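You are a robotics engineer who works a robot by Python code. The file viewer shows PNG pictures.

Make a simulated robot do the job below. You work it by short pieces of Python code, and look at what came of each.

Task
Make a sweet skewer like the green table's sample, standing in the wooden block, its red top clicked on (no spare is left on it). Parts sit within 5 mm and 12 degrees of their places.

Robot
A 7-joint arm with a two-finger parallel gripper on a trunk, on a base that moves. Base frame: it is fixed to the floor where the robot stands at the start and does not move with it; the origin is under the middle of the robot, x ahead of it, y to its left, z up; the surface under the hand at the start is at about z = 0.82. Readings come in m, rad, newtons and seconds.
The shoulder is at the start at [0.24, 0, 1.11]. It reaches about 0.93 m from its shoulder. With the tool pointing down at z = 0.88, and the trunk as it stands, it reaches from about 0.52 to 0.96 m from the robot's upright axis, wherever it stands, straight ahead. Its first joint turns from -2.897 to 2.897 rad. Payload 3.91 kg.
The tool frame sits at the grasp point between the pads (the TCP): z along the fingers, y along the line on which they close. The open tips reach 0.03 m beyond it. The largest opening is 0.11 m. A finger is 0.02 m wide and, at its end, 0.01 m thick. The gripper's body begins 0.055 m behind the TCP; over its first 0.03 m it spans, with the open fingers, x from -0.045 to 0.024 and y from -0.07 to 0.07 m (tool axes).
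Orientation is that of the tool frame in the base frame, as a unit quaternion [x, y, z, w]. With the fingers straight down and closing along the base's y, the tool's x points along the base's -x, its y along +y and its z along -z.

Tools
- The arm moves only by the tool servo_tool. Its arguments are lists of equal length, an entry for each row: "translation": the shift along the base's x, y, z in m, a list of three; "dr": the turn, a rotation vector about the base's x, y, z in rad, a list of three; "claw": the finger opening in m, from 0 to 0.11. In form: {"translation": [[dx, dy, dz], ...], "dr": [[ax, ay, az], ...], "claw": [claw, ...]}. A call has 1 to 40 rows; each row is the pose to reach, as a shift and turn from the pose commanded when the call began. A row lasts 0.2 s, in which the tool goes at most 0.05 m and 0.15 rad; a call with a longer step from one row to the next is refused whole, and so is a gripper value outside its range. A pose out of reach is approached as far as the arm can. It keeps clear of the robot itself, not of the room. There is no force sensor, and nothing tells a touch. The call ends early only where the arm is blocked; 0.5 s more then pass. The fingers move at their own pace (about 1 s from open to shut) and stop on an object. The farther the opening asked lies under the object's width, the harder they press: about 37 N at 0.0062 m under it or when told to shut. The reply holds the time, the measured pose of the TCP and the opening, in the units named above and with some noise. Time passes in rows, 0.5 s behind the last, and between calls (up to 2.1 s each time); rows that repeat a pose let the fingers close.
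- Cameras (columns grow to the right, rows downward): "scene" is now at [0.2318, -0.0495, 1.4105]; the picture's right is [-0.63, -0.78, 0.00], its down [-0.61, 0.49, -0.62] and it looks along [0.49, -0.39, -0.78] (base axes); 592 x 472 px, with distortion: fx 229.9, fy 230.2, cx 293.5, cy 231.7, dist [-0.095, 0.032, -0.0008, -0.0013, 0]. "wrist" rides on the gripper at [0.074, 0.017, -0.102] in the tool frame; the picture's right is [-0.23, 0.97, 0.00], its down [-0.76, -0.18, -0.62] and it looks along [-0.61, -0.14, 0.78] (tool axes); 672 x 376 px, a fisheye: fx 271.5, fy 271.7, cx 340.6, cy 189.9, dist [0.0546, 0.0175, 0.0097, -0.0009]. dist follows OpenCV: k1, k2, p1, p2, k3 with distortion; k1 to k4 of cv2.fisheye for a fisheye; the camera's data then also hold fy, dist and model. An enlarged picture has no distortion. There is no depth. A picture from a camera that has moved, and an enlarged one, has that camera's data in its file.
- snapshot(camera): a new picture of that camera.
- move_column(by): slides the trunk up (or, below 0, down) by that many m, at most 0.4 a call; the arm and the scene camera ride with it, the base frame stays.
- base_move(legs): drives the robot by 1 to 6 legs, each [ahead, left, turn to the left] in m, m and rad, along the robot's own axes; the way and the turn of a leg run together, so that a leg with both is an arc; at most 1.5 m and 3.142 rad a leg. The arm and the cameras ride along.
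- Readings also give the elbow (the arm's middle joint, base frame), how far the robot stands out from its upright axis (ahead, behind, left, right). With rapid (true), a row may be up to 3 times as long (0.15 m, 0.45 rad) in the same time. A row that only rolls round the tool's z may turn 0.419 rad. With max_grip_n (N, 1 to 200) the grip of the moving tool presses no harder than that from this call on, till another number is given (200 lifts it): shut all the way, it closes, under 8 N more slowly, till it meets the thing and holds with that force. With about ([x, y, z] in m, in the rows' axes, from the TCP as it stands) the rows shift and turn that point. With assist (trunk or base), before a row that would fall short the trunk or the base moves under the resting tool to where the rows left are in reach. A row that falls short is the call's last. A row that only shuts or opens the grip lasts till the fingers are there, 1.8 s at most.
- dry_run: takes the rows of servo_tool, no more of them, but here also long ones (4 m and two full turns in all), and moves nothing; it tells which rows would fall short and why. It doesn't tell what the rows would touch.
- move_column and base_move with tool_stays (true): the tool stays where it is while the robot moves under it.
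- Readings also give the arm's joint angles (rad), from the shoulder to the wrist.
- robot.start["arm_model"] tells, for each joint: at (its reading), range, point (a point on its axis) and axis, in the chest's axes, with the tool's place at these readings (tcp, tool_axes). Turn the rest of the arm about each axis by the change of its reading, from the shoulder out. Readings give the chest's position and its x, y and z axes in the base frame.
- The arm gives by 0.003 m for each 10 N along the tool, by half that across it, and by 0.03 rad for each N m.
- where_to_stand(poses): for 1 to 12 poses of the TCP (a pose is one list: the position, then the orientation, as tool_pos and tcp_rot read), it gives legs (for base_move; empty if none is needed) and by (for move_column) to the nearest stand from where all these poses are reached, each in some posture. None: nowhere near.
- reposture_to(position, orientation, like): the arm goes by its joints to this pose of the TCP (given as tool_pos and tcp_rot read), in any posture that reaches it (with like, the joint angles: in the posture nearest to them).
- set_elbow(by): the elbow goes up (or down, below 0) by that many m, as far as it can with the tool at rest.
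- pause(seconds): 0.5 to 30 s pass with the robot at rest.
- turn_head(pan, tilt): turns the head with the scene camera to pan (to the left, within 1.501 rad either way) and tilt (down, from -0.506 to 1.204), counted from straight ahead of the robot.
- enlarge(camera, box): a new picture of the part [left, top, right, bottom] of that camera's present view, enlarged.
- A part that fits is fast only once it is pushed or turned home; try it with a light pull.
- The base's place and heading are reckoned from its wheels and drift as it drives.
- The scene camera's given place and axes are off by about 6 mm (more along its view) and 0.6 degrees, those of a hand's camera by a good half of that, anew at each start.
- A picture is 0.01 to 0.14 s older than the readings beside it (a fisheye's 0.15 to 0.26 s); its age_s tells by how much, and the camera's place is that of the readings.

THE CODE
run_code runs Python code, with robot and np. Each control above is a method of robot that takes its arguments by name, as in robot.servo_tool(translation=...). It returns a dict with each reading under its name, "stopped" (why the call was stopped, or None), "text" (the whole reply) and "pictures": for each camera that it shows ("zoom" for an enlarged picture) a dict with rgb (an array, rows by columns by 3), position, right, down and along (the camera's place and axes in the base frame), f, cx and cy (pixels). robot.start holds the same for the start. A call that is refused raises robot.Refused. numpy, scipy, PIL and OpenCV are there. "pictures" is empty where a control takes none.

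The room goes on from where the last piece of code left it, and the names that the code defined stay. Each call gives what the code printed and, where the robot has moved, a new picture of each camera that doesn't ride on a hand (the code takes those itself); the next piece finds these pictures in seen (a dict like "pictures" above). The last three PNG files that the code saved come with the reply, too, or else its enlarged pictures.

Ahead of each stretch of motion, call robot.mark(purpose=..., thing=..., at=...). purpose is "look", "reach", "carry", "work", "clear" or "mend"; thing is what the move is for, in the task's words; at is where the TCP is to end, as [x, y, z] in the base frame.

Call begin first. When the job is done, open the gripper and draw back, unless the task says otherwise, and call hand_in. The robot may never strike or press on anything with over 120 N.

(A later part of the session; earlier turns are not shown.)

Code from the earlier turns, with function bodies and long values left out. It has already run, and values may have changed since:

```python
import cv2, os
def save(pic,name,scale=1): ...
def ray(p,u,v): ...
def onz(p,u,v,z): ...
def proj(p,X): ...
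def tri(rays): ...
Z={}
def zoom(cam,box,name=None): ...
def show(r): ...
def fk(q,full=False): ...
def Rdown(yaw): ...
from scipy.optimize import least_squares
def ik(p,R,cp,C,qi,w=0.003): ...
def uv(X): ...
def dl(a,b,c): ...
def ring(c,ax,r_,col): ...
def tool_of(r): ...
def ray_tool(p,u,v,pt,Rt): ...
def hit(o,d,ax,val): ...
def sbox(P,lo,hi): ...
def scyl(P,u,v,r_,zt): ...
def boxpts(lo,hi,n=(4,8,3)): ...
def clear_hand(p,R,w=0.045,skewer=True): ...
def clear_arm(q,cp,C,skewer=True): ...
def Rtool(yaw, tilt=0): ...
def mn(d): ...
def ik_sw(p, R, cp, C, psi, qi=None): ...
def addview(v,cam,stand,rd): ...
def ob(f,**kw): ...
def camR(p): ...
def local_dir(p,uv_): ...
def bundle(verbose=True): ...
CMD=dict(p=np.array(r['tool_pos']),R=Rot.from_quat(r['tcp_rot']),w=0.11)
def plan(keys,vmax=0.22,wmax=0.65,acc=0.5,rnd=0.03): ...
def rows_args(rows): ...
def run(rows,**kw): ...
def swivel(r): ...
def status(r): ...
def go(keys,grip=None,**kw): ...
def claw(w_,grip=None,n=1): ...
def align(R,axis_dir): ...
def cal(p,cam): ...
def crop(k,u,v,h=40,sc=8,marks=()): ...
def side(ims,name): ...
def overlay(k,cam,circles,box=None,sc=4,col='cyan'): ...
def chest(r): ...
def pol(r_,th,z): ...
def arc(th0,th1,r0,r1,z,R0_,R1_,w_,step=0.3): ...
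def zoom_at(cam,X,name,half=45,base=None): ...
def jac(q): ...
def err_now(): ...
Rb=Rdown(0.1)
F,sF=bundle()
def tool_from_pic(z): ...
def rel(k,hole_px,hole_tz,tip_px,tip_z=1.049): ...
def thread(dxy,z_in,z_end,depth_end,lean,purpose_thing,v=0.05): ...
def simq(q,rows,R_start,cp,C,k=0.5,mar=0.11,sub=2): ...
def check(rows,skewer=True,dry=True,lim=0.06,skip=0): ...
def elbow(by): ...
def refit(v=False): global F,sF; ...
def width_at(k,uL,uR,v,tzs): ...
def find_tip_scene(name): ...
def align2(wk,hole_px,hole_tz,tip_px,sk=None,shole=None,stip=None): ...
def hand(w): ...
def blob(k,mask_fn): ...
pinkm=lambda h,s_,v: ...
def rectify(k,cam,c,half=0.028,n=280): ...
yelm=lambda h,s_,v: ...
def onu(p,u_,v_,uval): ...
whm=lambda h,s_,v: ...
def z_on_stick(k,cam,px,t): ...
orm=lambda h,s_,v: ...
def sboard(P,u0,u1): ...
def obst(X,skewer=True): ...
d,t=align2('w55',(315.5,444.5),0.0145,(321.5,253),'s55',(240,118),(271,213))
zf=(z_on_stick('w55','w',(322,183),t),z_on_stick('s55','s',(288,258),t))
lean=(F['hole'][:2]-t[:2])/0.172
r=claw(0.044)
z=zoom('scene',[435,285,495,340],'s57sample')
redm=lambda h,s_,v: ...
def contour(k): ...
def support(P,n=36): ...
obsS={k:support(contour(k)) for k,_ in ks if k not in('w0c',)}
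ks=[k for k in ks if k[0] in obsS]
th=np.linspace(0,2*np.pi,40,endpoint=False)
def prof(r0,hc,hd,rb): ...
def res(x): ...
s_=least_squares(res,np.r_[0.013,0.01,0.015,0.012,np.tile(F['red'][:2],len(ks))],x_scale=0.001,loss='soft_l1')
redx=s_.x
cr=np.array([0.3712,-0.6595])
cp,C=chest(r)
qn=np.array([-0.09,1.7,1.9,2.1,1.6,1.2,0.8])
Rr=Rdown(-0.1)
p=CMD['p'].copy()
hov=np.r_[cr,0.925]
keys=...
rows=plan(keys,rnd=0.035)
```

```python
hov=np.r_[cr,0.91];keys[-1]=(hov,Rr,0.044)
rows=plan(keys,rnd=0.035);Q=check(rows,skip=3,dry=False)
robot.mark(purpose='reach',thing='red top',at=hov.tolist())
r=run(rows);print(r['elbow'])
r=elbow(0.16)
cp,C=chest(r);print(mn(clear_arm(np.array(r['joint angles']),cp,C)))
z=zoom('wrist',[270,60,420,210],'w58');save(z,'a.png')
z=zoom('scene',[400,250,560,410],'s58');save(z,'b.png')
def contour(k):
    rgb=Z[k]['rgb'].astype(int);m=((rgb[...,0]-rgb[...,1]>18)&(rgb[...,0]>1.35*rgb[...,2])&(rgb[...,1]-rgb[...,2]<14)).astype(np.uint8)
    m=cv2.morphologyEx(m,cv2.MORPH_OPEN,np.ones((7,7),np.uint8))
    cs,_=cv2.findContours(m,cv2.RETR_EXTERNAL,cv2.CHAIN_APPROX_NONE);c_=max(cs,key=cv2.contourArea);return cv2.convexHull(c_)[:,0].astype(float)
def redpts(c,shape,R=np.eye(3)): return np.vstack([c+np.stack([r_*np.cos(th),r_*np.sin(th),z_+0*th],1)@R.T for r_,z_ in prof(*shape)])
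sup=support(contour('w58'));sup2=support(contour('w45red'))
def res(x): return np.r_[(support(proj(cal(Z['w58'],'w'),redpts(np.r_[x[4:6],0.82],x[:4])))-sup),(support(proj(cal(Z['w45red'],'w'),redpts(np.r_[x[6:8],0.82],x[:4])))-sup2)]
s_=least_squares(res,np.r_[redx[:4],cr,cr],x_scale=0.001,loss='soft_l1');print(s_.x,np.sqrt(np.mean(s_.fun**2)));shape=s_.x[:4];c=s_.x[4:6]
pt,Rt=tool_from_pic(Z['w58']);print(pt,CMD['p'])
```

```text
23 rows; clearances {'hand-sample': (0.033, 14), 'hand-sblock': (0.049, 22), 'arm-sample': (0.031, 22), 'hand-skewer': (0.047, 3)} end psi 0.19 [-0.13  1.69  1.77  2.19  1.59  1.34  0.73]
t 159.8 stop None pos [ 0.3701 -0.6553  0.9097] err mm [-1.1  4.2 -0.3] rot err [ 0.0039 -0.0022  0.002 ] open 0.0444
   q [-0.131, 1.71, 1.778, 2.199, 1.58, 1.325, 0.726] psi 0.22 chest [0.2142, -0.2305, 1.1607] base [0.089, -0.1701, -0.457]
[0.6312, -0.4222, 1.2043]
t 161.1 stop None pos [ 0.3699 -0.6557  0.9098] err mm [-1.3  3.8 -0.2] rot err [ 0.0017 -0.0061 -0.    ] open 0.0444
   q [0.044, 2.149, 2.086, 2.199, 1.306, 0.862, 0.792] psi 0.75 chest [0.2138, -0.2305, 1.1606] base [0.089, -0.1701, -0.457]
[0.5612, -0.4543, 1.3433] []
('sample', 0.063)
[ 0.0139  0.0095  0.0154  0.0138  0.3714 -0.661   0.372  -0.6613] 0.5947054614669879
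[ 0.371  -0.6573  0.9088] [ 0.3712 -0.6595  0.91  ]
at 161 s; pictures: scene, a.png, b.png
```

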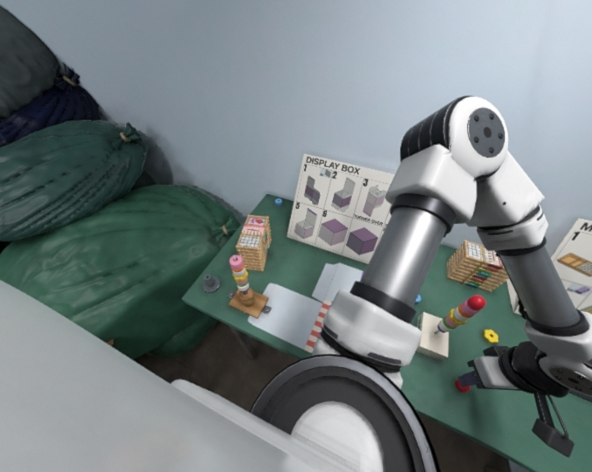

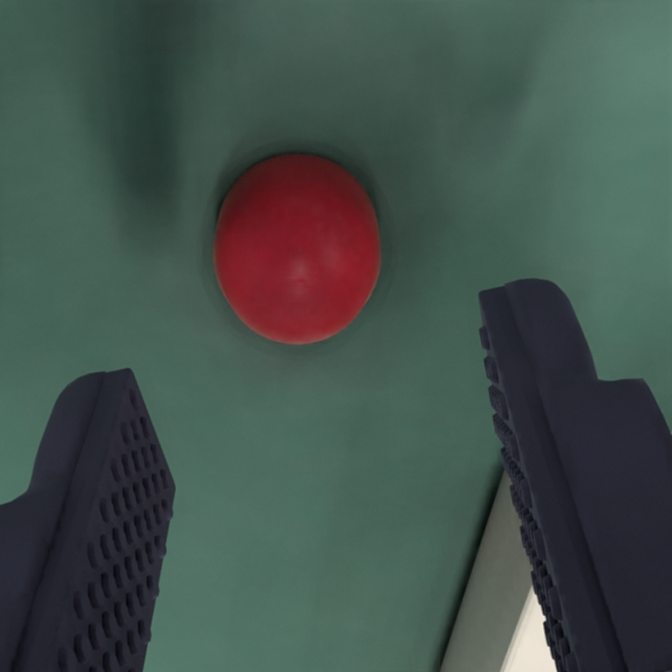

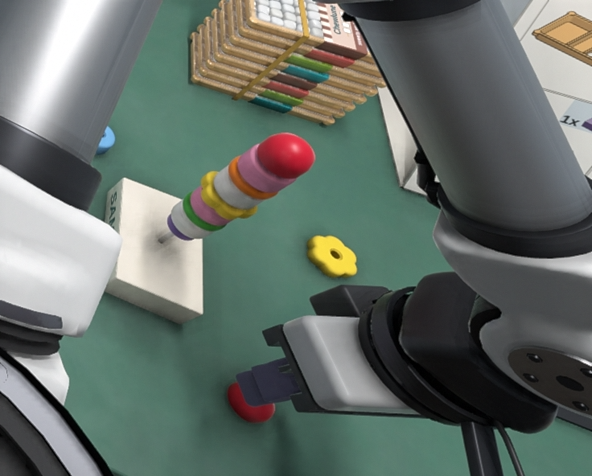

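```python
pg=np.r_[CMD['p'][:2]+0.8*(c-pt[:2]),0.8525]
rows=plan([(pg,Rr,0.044)],vmax=0.12);Q=check(rows,dry=False)
robot.mark(purpose='reach',thing='red top',at=pg.tolist())
r=run(rows);cp,C=chest(r);print(mn(clear_arm(np.array(r['joint angles']),cp,C)))
z=zoom('wrist',[270,60,420,210],'w59');save(z,'a.png')
def fit_red(k,z0=0.82):
    sup=support(contour(k));pt,Rt=tool_from_pic(Z[k])
    s_=least_squares(lambda x:support(proj(cal(Z[k],'w'),redpts(np.r_[x,z0],shape)))-sup,pt[:2],x_scale=0.001,loss='soft_l1')
    h=Rt.inv().apply(np.r_[s_.x,z0]-pt);print('red base in tool',h,'rms',np.sqrt(np.mean(s_.fun**2)));return h
h=fit_red('w59')
if abs(h[0])<0.003 and abs(h[1])<0.004:
    r=claw(0.0,grip=25)
    z=zoom('wrist',[270,60,420,210],'w60');save(z,'b.png');h=fit_red('w60')
z=find_tip_scene('s60');save(z,'c.png')
```

```text
4 rows; clearances {'hand-sample': (0.056, 3), 'hand-sblock': (0.043, 2), 'arm-sample': (0.009, 3)} end psi 0.52 [0.01 1.88 2.07 2.14 1.56 0.99 0.71]
t 162.3 stop None pos [ 0.3719 -0.6621  0.8549] err mm [0.3 0.4 2.4] rot err [ 0.0018 -0.0041  0.004 ] open 0.0444
   q [0.024, 1.902, 2.08, 2.147, 1.543, 0.976, 0.703] psi 0.55 chest [0.2147, -0.2319, 1.1608] base [0.0889, -0.1701, -0.457]
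('sample', 0.012)
red base in tool [0.0015 0.0012 0.0339] rms 1.435190612772933
t 163.8 stop None pos [ 0.3721 -0.6623  0.855 ] err mm [0.5 0.2 2.5] rot err [ 0.0039 -0.0022 -0.002 ] open 0.0271
   q [0.024, 1.904, 2.08, 2.149, 1.543, 0.974, 0.709] psi 0.55 chest [0.2147, -0.2319, 1.1608] base [0.089, -0.1701, -0.457]
red base in tool [ 0.0005 -0.0006  0.0337] rms 9.520690736307342
at 164 s; pictures: scene, a.png, b.png, c.png
```

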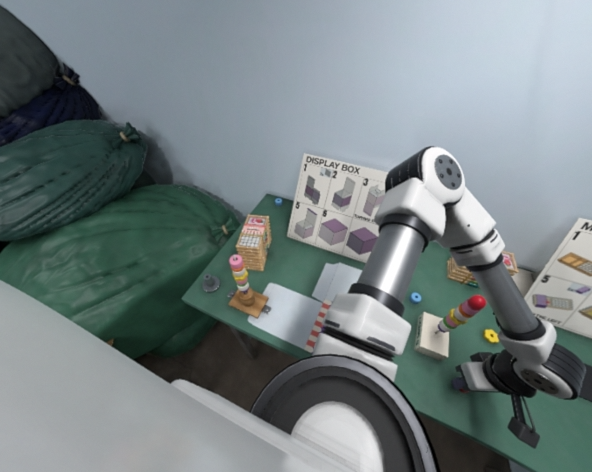

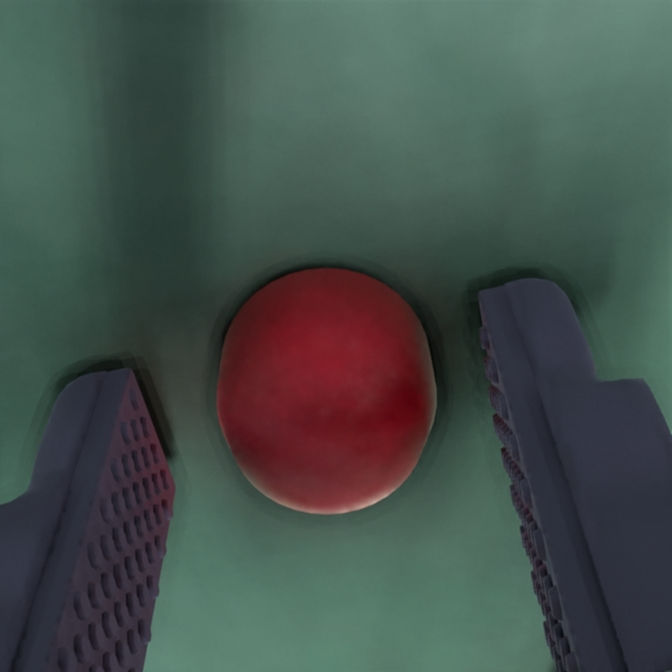

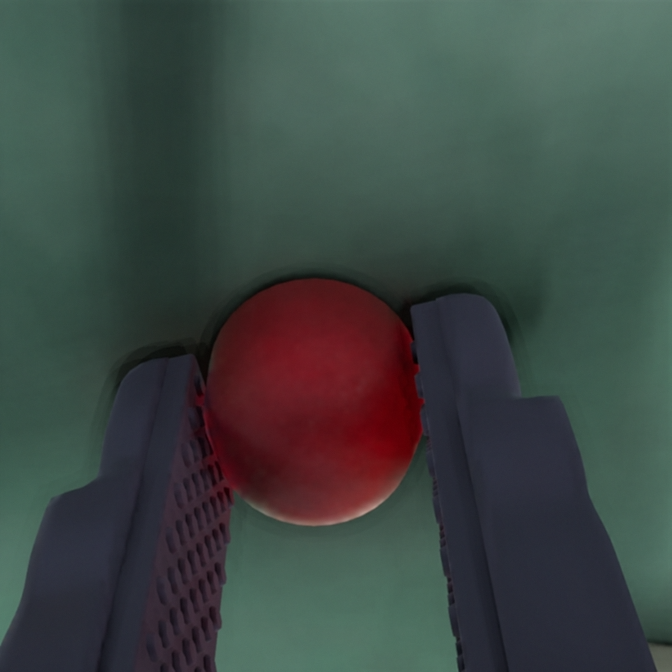

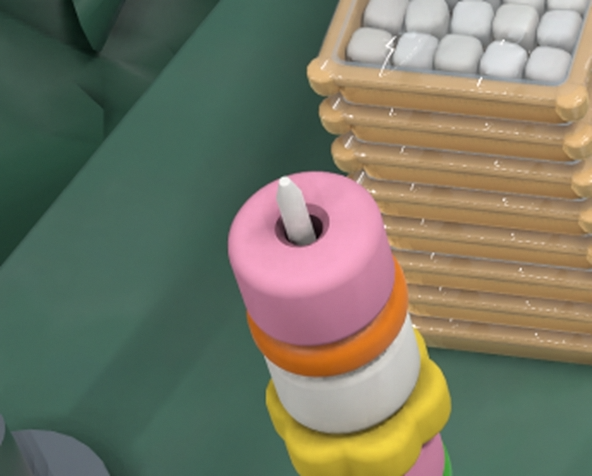

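```python
z=zoom('scene',[435,285,495,340],'s60sample');save(z,'c.png');print(proj(cal(z,'s'),F['samplered']),proj(cal(Z['s57sample'],'s'),F['samplered']))
tip=onz(cal(Z['s60'],'s'),284.5,181,1.049);print(tip)
hov=np.r_[tip[:2]+[0.0,-0.001],1.124]
p=CMD['p'].copy()
keys=[(np.r_[p[:2],1.04],Rr,0),(np.r_[cr+[0.005,0.008],1.118],Rr,0),(pol(0.34,-0.8,1.13),Rdown(-0.03),0),(pol(0.345,-0.2,1.128),Rdown(0.05),0),(hov,Rb,0)]
rows=plan(keys,rnd=0.04);Q=check(rows)
robot.mark(purpose='carry',thing='red top to the stick',at=hov.tolist())
r=run(rows)
z=zoom('wrist',[270,60,420,210],'w61');save(z,'a.png');print(proj(cal(z,'w'),tip))
z=zoom('scene',[205,220,265,280],'s61');save(z,'b.png');print(proj(cal(z,'s'),tip))
```

```text
[399.9877 149.4828] [393.4165 154.0076]
[ 0.6375 -0.1293  1.049 ]
23 rows; clearances {'hand-sample': (0.036, 9), 'hand-sblock': (0.043, 0), 'hand-skewer': (0.042, 21), 'arm-sample': (0.015, 0)} end psi 0.08 [-2.02  1.83  1.21  2.16  1.15  1.71  2.36]
every row is in reach
t 169.0 stop None pos [ 0.6368 -0.1279  1.1247] err mm [-0.7  2.4  0.7] rot err [-0.0021  0.0019 -0.002 ] open 0.0271
   q [-2.011, 1.799, 1.199, 2.162, 1.168, 1.738, 2.356] psi 0.04 chest [0.2143, -0.2319, 1.161] base [0.089, -0.1701, -0.457]
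[313.2428 258.9883]
[290.7877 282.0193]
at 169 s; pictures: scene, c.png, a.png, b.png
```

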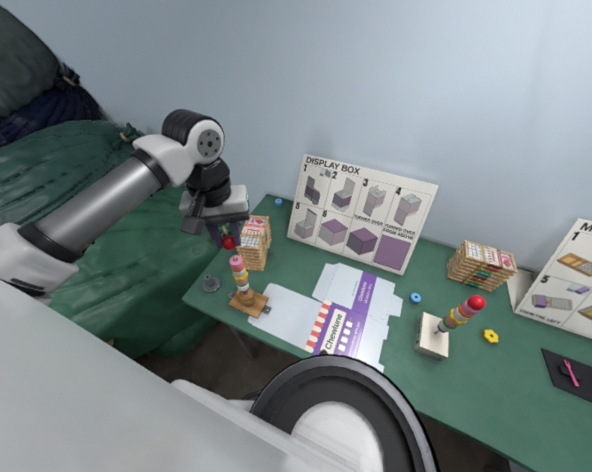

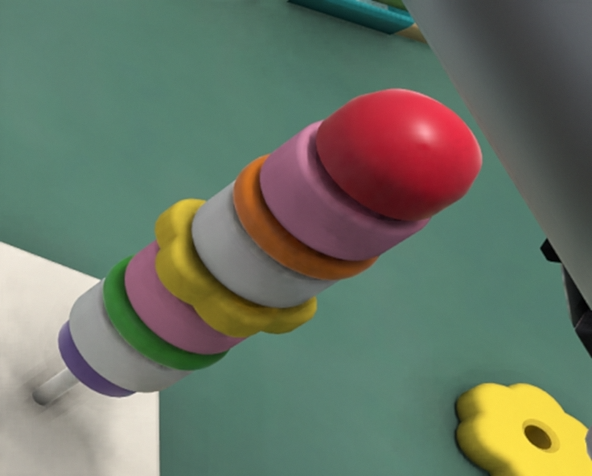

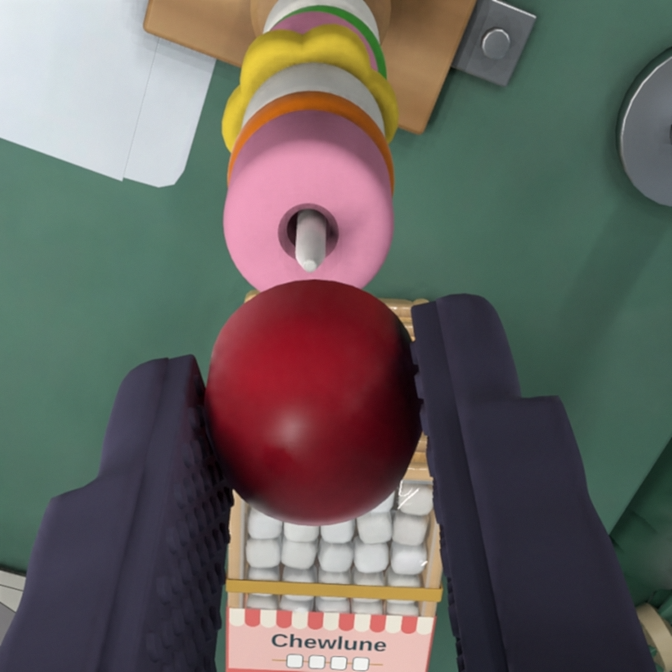

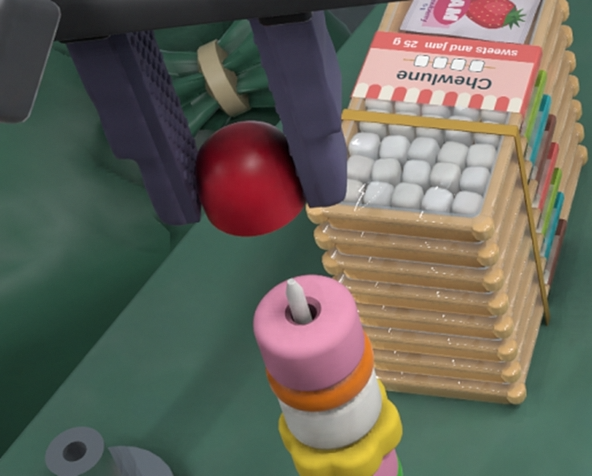

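```python
def edge_pts(k,c0,rmin,rmax,angs):
    g=cv2.GaussianBlur(Z[k]['rgb'].astype(np.float32),(0,0),1.0);out=[]
    for a in angs:
        rr_=np.arange(rmin,rmax,0.5);xs=(c0[0]+rr_*np.cos(a)).astype(np.float32);ys=(c0[1]+rr_*np.sin(a)).astype(np.float32)
        v=cv2.remap(g,xs[None],ys[None],cv2.INTER_LINEAR)[0];dv=np.linalg.norm(np.gradient(v,axis=0),axis=1);i=np.argmax(dv);out.append((xs[i],ys[i]))
    return np.array(out)
from scipy.spatial import ConvexHull
th=np.linspace(0,2*np.pi,72,endpoint=False)
def sil_res(k,cam,P3,E):
    H=ConvexHull(proj(cal(Z[k],cam),P3));return (E@H.equations[:,:2].T+H.equations[:,2]).max(1)
E61=edge_pts('w61',(316,402),98,130,np.radians(np.r_[np.arange(-135,-44,6),np.arange(45,126,6)]))
E59=edge_pts('w59',(327,391),98,130,np.radians(np.arange(0,360,8)))
E45=edge_pts('w45red',(377,368),92,118,np.radians(np.arange(0,360,8)))
E58=edge_pts('w58',(298,249),72,104,np.radians(np.arange(0,360,8)))
Es=edge_pts('s61',(250,178),46,64,np.radians(np.r_[np.arange(-125,-60,8),np.arange(40,150,8)]))
pt,Rt=tool_from_pic(Z['w61'])
def res(x):
    sh=x[:4]
    return np.r_[sil_res('w59','w',redpts(np.r_[x[4:6],0.82],sh),E59),sil_res('w45red','w',redpts(np.r_[x[6:8],0.82],sh),E45),sil_res('w58','w',redpts(np.r_[x[8:10],0.82],sh),E58),
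       sil_res('w61','w',redpts(pt+Rt.apply([x[10],x[11],0.0339]),sh),E61)]
s_=least_squares(res,np.r_[shape,cr,cr,cr,0,0],x_scale=0.001,loss='soft_l1');print(s_.x,np.median(np.abs(s_.fun)));shape=s_.x[:4]
hb=np.r_[s_.x[10:12],0.0339];base=pt+Rt.apply(hb);t=onz(cal(Z['w61'],'w'),309.5,265,1.049);print('wrist: base',base,'tip',t,t-base)
s2=least_squares(lambda x:sil_res('s61','s',redpts(np.r_[x,base[2]],shape),Es),base[:2],x_scale=0.001,loss='soft_l1');ts=onz(cal(Z['s61'],'s'),290.5,283,1.049);print('scene',s2.x,ts,ts[:2]-s2.x,np.median(np.abs(s2.fun)))
print('pink top z',z_on_stick('w61','w',(309,232),t),z_on_stick('s61','s',(303,311),t))
side([overlay('w61','w',[(base+[0,0,z_],r_) for r_,z_ in prof(*shape)[::3]],(180,180,460,540),2),overlay('s61','s',[(np.r_[s2.x,base[2]+z_],r_) for r_,z_ in prof(*shape)[::3]],(170,100,370,340),3)],'a.png')
```

```text
[ 0.014   0.008   0.0176  0.014   0.3698 -0.6607  0.372  -0.6612  0.3716 -0.6611  0.     -0.0005] 0.5099813748174427
wrist: base [ 0.6378 -0.1288  1.0895] tip [ 0.6384 -0.1301  1.049 ] [ 0.0006 -0.0012 -0.0405]
scene [ 0.6369 -0.1283] [ 0.6371 -0.1293  1.049 ] [ 0.0002 -0.001 ] 0.5933163162811184
pink top z 1.035599077369837 1.0339008610255145
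at 169 s; pictures: a.png
```

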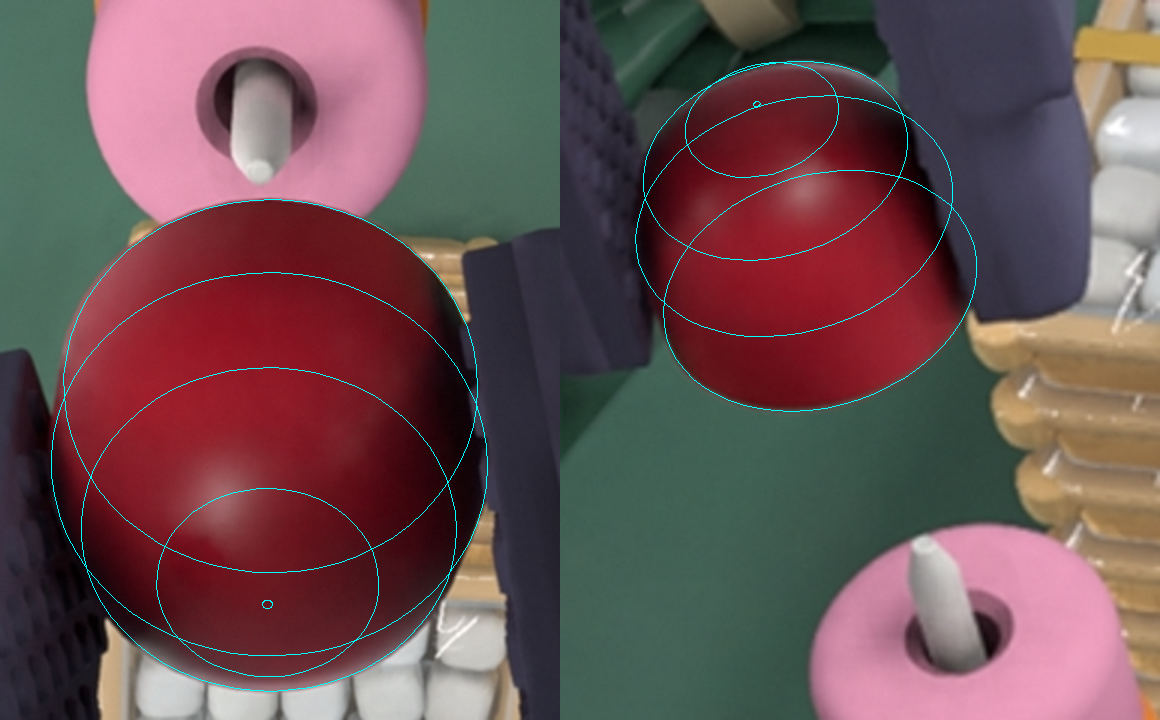

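```python
p=CMD['p'].copy();a=np.r_[p[:2]+[0.0002,-0.0008],1.089];b=np.r_[a[:2],1.077]
robot.mark(purpose='carry',thing='red top onto the stick',at=b.tolist())
r=go([(a,Rb,0,0.06),(b,Rb,0,0.025)],rnd=0.004)
z=zoom('wrist',[270,60,420,210],'w62');save(z,'a.png')
z=zoom('scene',[205,220,265,280],'s62');save(z,'b.png')
print(tool_from_pic(Z['w62'])[0])
```

```text
t 170.7 stop None pos [ 0.6383 -0.13    1.0779] err mm [0.6 1.1 0.9] rot err [-0.0021  0.0019 -0.002 ] open 0.0271
   q [-2.011, 1.74, 1.297, 2.217, 1.267, 1.681, 2.337] psi 0.03 chest [0.2142, -0.2319, 1.161] base [0.089, -0.1701, -0.457]
[ 0.6378 -0.1302  1.077 ]
at 171 s; pictures: scene, a.png, b.png
```

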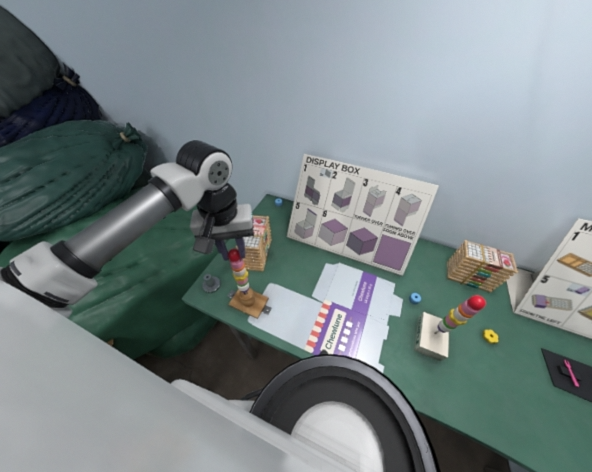

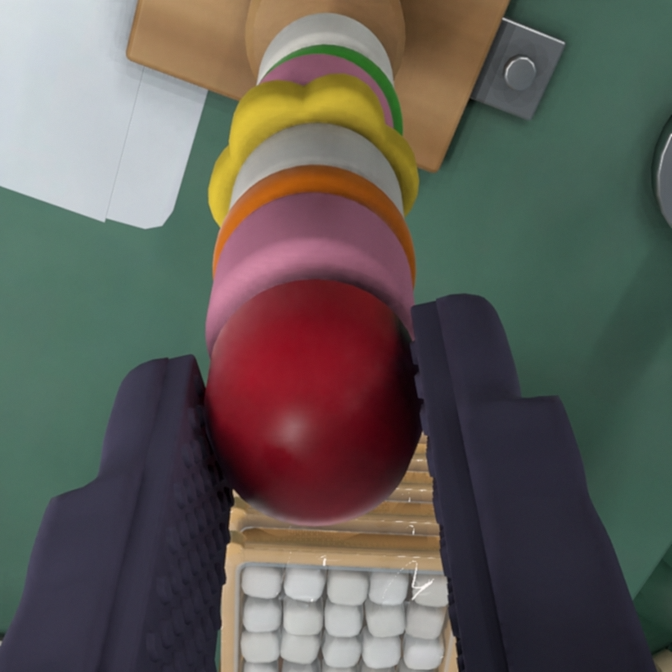

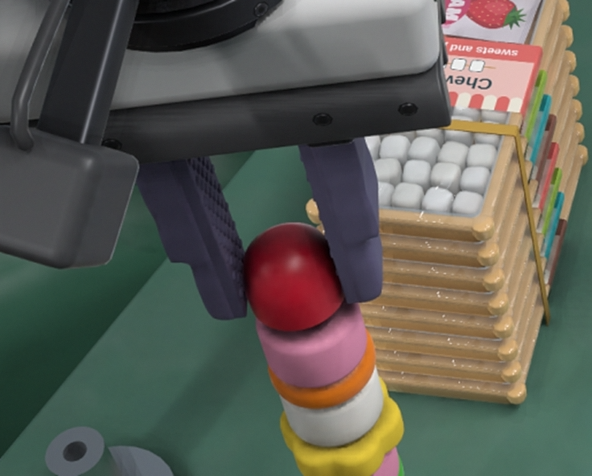

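```python
p=CMD['p'].copy();b=np.r_[p[:2],1.0635]
robot.mark(purpose='work',thing='click the red top on',at=[p[0],p[1],1.071])
r=go([(b,Rb,0,0.02)])
z=zoom('wrist',[270,60,420,210],'w63');save(z,'a.png')
z=zoom('scene',[205,220,265,280],'s63');save(z,'b.png')
print(tool_from_pic(Z['w63'])[0])
```

```text
t 171.7 stop None pos [ 0.6374 -0.1299  1.0704] err mm [-0.3  1.2  6.9] rot err [ 0.0023 -0.0059 -0.002 ] open 0.0274
   q [-2.012, 1.731, 1.314, 2.231, 1.288, 1.672, 2.33] psi 0.03 chest [0.2139, -0.2317, 1.1615] base [0.089, -0.1701, -0.457]
[ 0.6366 -0.131   1.0699]
at 172 s; pictures: scene, a.png, b.png
```

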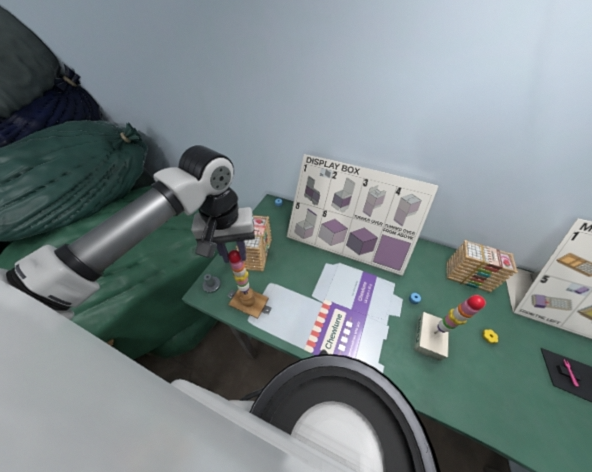

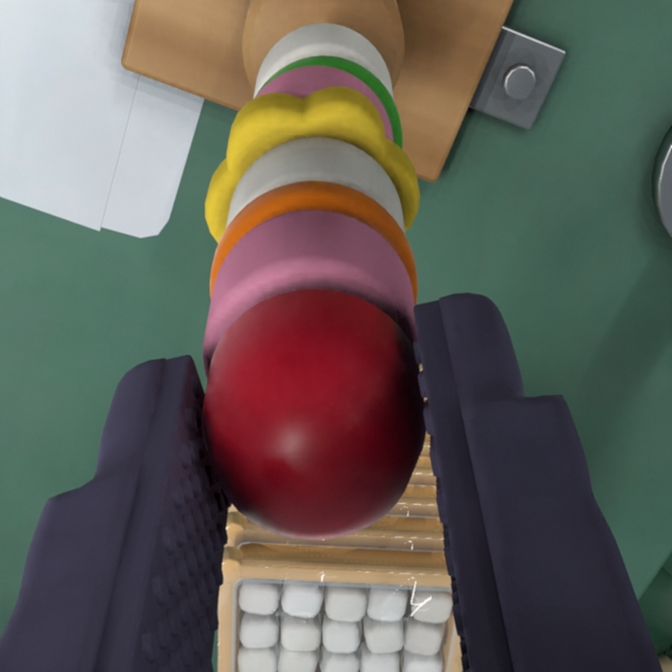

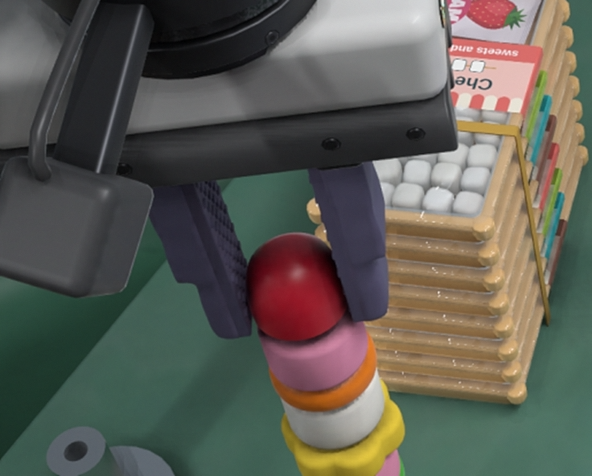

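```python
def cyl(c,r_,h_,e=0.003):
    pr=[(r_-e+e*np.sin(a),e-e*np.cos(a)) for a in np.linspace(0,np.pi/2,4)]+[(r_-e+e*np.cos(a),h_-e+e*np.sin(a)) for a in np.linspace(0,np.pi/2,4)]
    return np.vstack([c+np.stack([a*np.cos(th),a*np.sin(th),b+0*th],1) for a,b in pr])
z=zoom('scene',[218,240,258,290],'s63b');save(z,'b.png')
side([crop('s0sample',325,140,80,5),crop('s1sample',285,125,90,4)],'a.png')
```

```text
at 172 s; pictures: b.png, a.png
```

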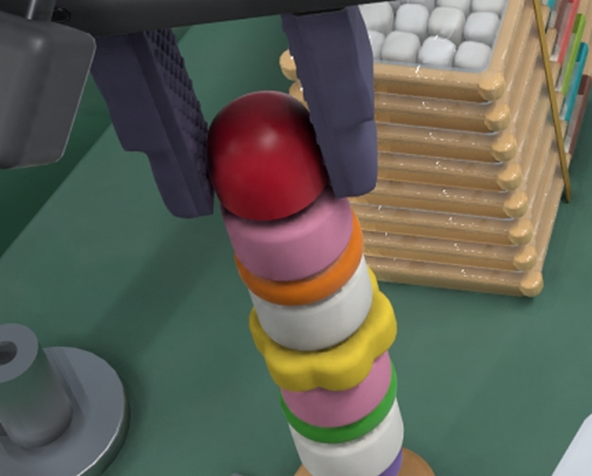

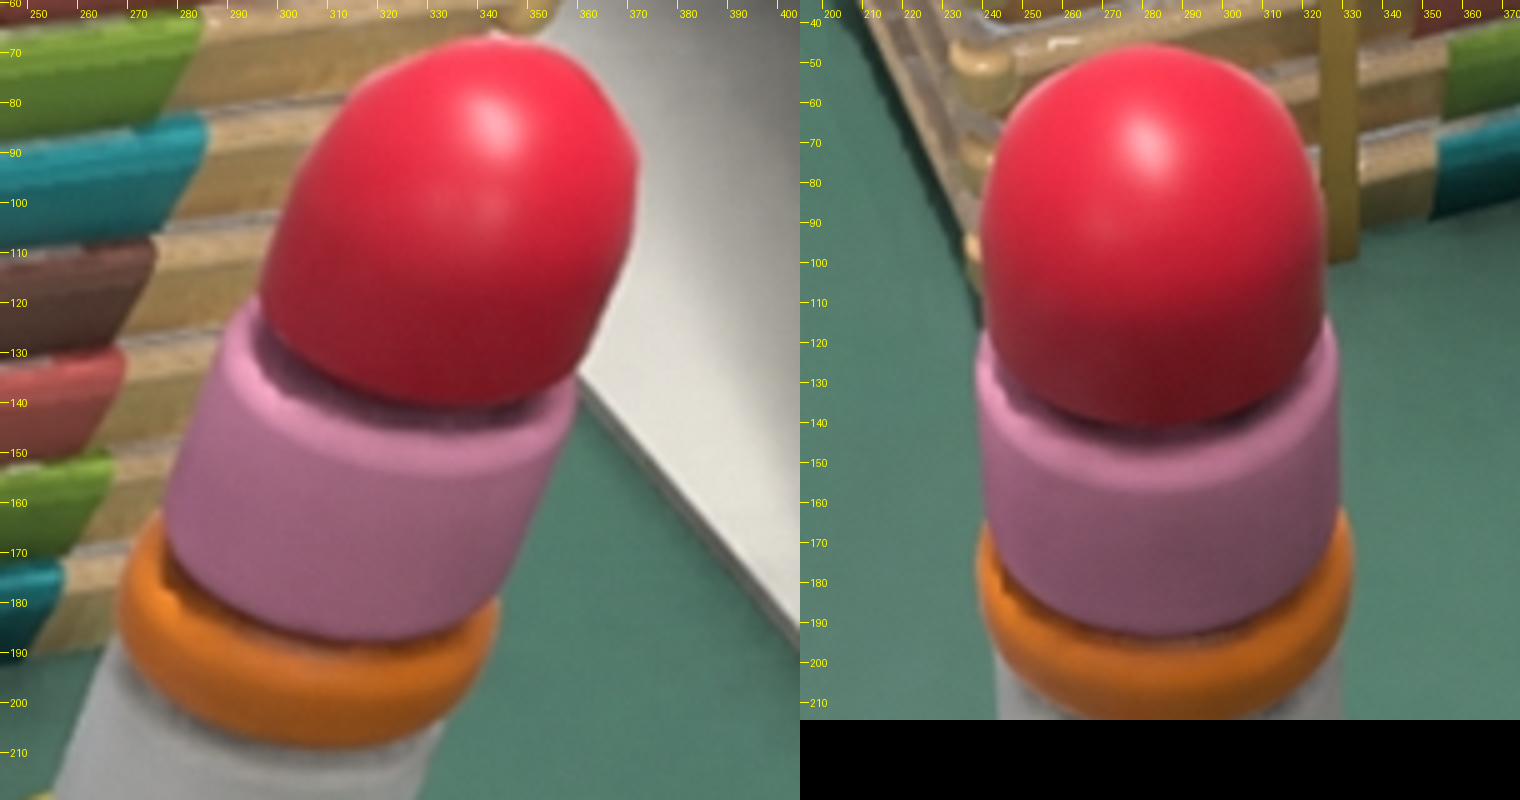

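```python
def rim(k,u0,u1,vfun,half=7,step=3):
    g=cv2.GaussianBlur(Z[k]['rgb'].astype(np.float32),(0,0),0.8);out=[]
    for u in range(u0,u1+1,step):
        v0=int(vfun(u));col=g[v0-half:v0+half+1,u];ch=col/col.sum(1,keepdims=True);dv=np.linalg.norm(np.gradient(ch,axis=0),axis=1);i=np.argmax(dv[1:-1])+1
        w_=dv[i-1:i+2];out.append((u,v0-half+i+(w_[2]-w_[0])/w_.sum()))
    return np.array(out)
def rimz(k,E,xy,r_):
    zz=cal(Z[k],'s');zs=[]
    for u,v in E:
        o,dd=ray(zz,u,v);a=dd[:2]@dd[:2];b=2*dd[:2]@(o[:2]-xy);c_=(o[:2]-xy)@(o[:2]-xy)-r_**2;D=b*b-4*a*c_
        if D>0: zs.append(o[2]+dd[2]*(-b-np.sqrt(D))/(2*a))
    return np.median(zs),np.std(zs)
zs_=cal(Z['s1sample'],'s');xy=onz(zs_,283,100,1.040)[:2]
E1=rim('s1sample',262,304,lambda u:141-(u-283)**2/80);E2=rim('s1sample',264,306,lambda u:193-(u-285)**2/85)
a=rimz('s1sample',E1,xy,0.014);b=rimz('s1sample',E2,xy,0.0142);print('sample',xy,a,b,a[0]-b[0])
zs_=cal(Z['s63b'],'s');xy=onz(zs_,268,160,1.047)[:2]
E1=rim('s63b',245,295,lambda u:219-(u-268)**2/95);E2=rim('s63b',260,310,lambda u:280-(u-284)**2/105)
a=rimz('s63b',E1,xy,0.014);b=rimz('s63b',E2,xy,0.0142);print('mine',xy,a,b,a[0]-b[0])
side([crop('s63b',285,220,90,4,marks=np.vstack([E1,E2]))],'a.png')
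```

```text
sample [ 0.4911 -0.6299] (np.float64(1.0349710157705825), np.float64(0.00029441971439410976)) (np.float64(1.010837151164646), np.float64(0.00013288797320183546)) 0.024133864605936584
mine [ 0.6355 -0.1308] (np.float64(1.0418891617704333), np.float64(0.00029524658719029453)) (np.float64(1.0155979750350845), np.float64(0.00015638237895589707)) 0.026291186735348804
at 172 s; pictures: a.png
```

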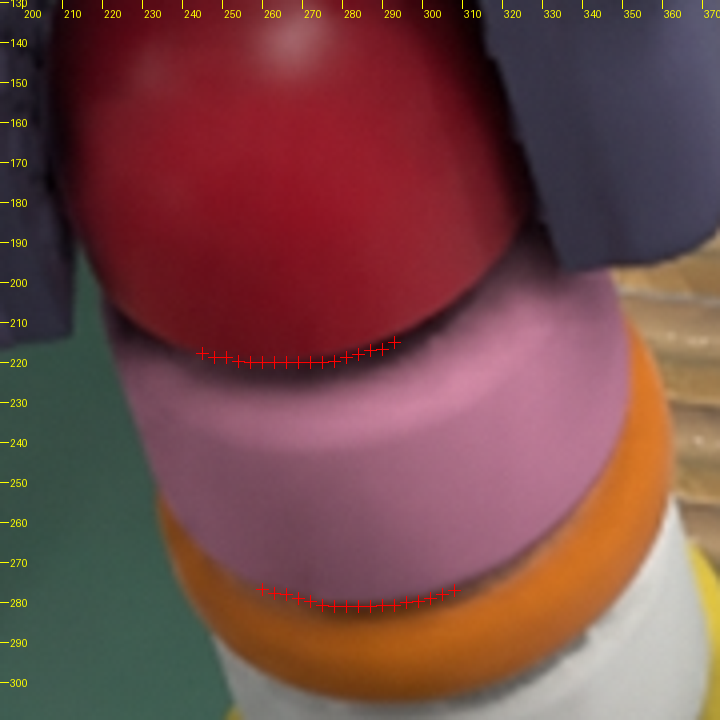

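```python
p=CMD['p'].copy();b=np.r_[p[:2],1.058]
robot.mark(purpose='work',thing='click the red top on',at=[p[0],p[1],1.068])
rows=np.array([np.r_[p,0,0,0,0]]+[np.r_[p+(b-p)*s,0,0,0,0] for s in(0.33,0.66,1)])
r=run(rows,max_grip_n=40)
z=zoom('wrist',[270,60,420,210],'w64');save(z,'a.png')
z=zoom('scene',[218,240,258,290],'s64b');save(z,'b.png')
side([crop('s63b',285,200,120,3),crop('s64b',285,200,120,3)],'c.png')
print(tool_from_pic(Z['w64'])[0])
```

```text
t 172.8 stop None pos [ 0.6361 -0.1302  1.0666] err mm [-1.6  0.9  8.6] rot err [ 0.0044 -0.0078  0.    ] open 0.0267
   q [-2.012, 1.728, 1.319, 2.234, 1.299, 1.665, 2.327] psi 0.03 chest [0.2134, -0.2317, 1.1616] base [0.089, -0.1701, -0.457]
[ 0.6367 -0.1301  1.0674]
at 173 s; pictures: scene, a.png, b.png, c.png
```

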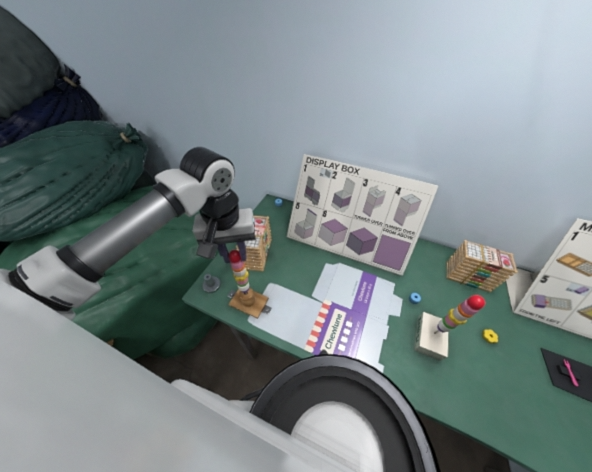

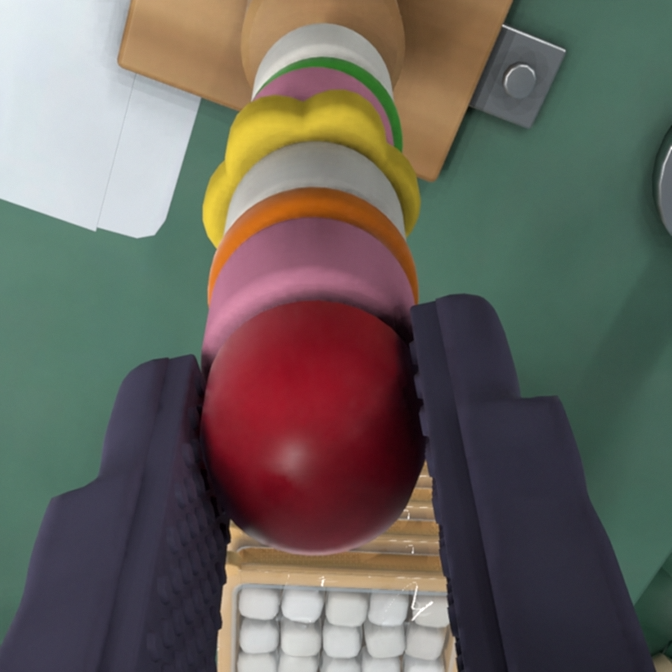

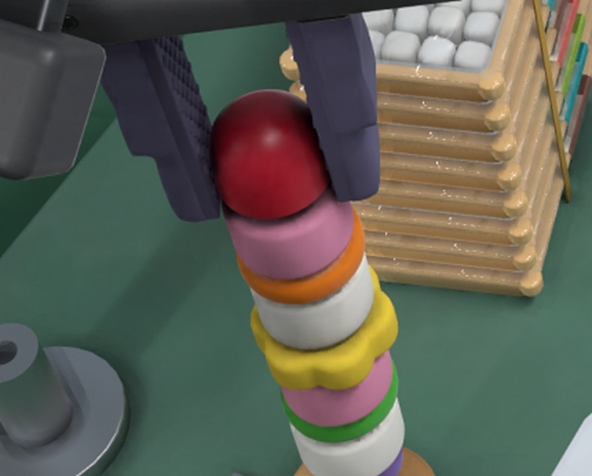

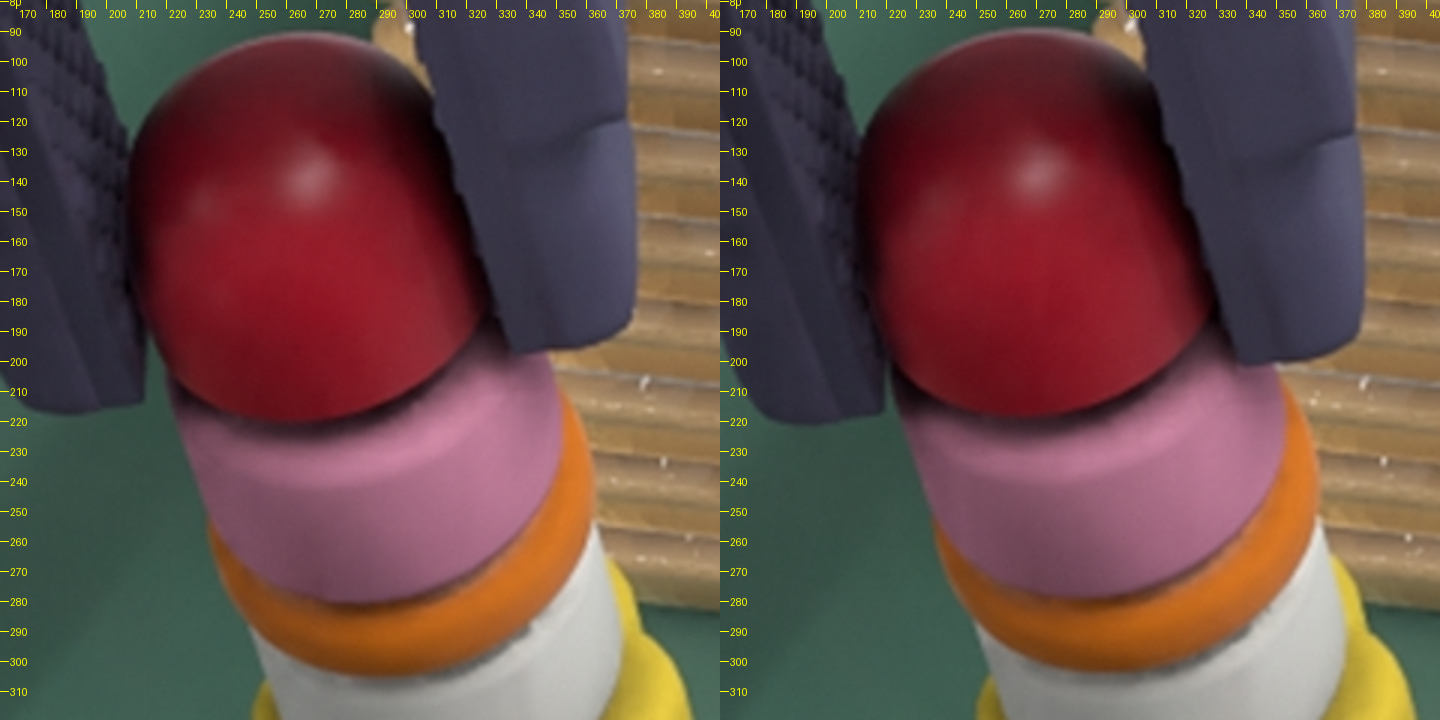

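```python
z=zoom('scene',[205,230,275,310],'s64')
p=CMD['p'].copy();b=np.r_[p[:2],1.073]
robot.mark(purpose='work',thing='check the red top with a light pull',at=b.tolist())
r=go([(b,Rb,0,0.025)])
z=zoom('scene',[218,240,258,290],'s65b')
z=zoom('scene',[205,230,275,310],'s65')
z=zoom('wrist',[270,60,420,210],'w65');save(z,'a.png')
side([crop('s64b',285,200,120,3),crop('s65b',285,200,120,3)],'b.png')
side([crop('s64',325,345,60,6),crop('s65',325,345,60,6)],'c.png')
```

```text
t 174.2 stop None pos [ 0.6388 -0.13    1.0725] err mm [ 1.1  1.1 -0.5] rot err [ 0.002   0.0001 -0.002 ] open 0.0267
   q [-2.011, 1.733, 1.306, 2.224, 1.281, 1.677, 2.334] psi 0.03 chest [0.2142, -0.2314, 1.1616] base [0.089, -0.1701, -0.457]
at 174 s; pictures: scene, a.png, b.png, c.png
```

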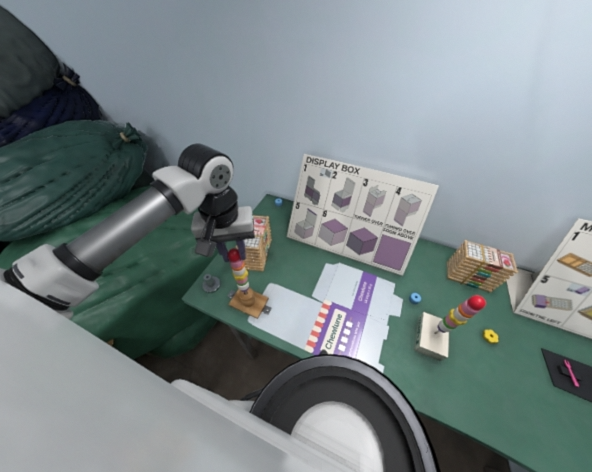

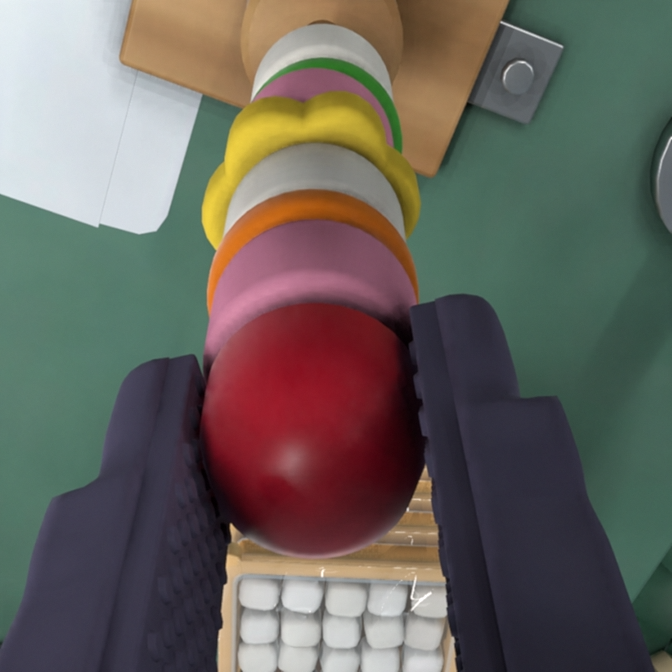

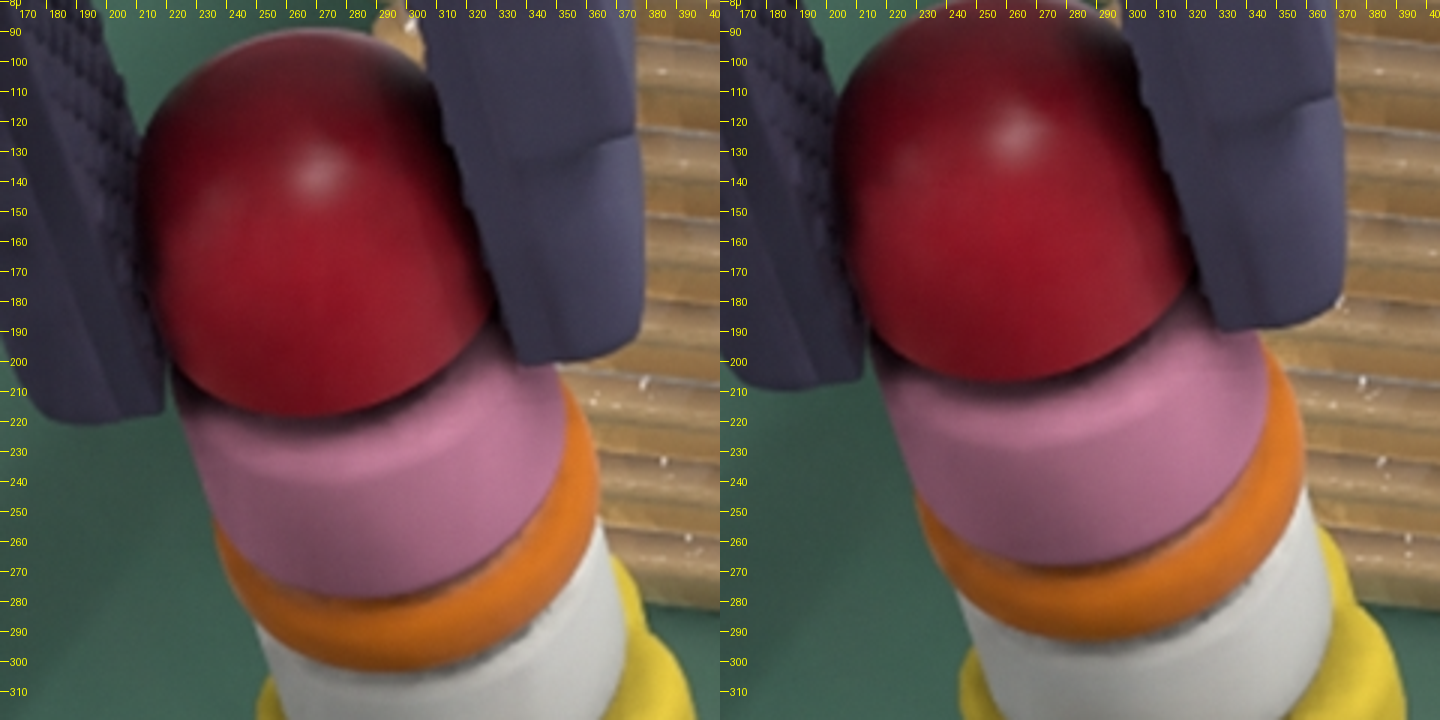

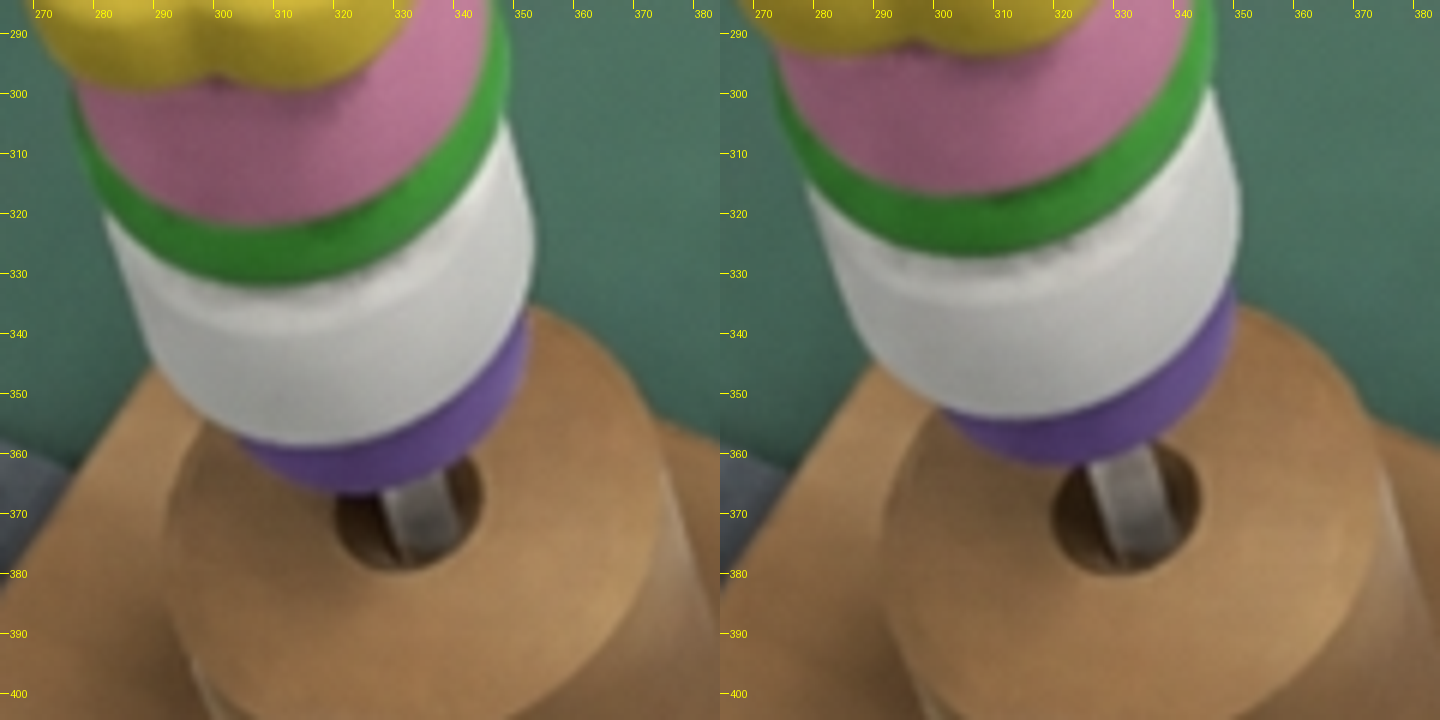

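```python
p=CMD['p'].copy();b=np.r_[p[:2],1.0655]
robot.mark(purpose='work',thing='seat the skewer in the wooden block',at=b.tolist())
r=go([(b,Rb,0,0.02)])
z=zoom('scene',[205,230,275,310],'s66')
robot.mark(purpose='clear',thing='finished skewer',at=[0.66,-0.27,1.17])
r=claw(0.06,grip=200)
p=CMD['p'].copy()
keys=[(np.r_[p[:2],1.15],Rb,0.07),(np.array([0.66,-0.27,1.17]),Rb,0.08)]
rows=plan(keys,rnd=0.03);Q=check(rows,skip=4);print(rows[:4,:3])
r=run(rows)
z=zoom('scene',[205,230,275,310],'s67');save(z,'a.png')
side([crop('s64',325,345,50,5),crop('s66',325,345,50,5),crop('s67',325,345,50,5)],'b.png')
Z['w67']=robot.snapshot(camera='wrist')['pictures']['wrist']
z=zoom_at('wrist',np.r_[F['hole'][:2],0.98],'w67z',85,Z['w67']);save(z,'c.png')
```

```text
t 175.3 stop None pos [ 0.6372 -0.1302  1.0671] err mm [-0.5  0.9  1.6] rot err [ 0.004   0.0002 -0.002 ] open 0.0267
   q [-2.009, 1.73, 1.318, 2.231, 1.292, 1.674, 2.33] psi 0.04 chest [0.2139, -0.2314, 1.1617] base [0.089, -0.1701, -0.457]
t 176.2 stop None pos [ 0.6369 -0.1315  1.067 ] err mm [-0.8 -0.4  1.5] rot err [ 0.     0.    -0.002] open 0.06
   q [-2.011, 1.726, 1.318, 2.232, 1.292, 1.67, 2.328] psi 0.03 chest [0.2142, -0.2314, 1.1616] base [0.089, -0.1701, -0.457]
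8 rows; clearances {} end psi 0.20 [-1.67  1.98  1.16  2.11  1.01  1.68  2.03]
every row is in reach
[[ 0.6377 -0.1311  1.0735]
 [ 0.6377 -0.1311  1.0973]
 [ 0.638  -0.1333  1.1345]
 [ 0.643  -0.1639  1.1547]]
t 178.7 stop None pos [ 0.6589 -0.2692  1.1707] err mm [-1.1  0.8  0.7] rot err [0.    0.    0.002] open 0.0798
   q [-1.658, 1.939, 1.14, 2.115, 1.028, 1.716, 2.0] psi 0.14 chest [0.2142, -0.2314, 1.1616] base [0.089, -0.1701, -0.457]
at 179 s; pictures: scene, a.png, b.png, c.png
```

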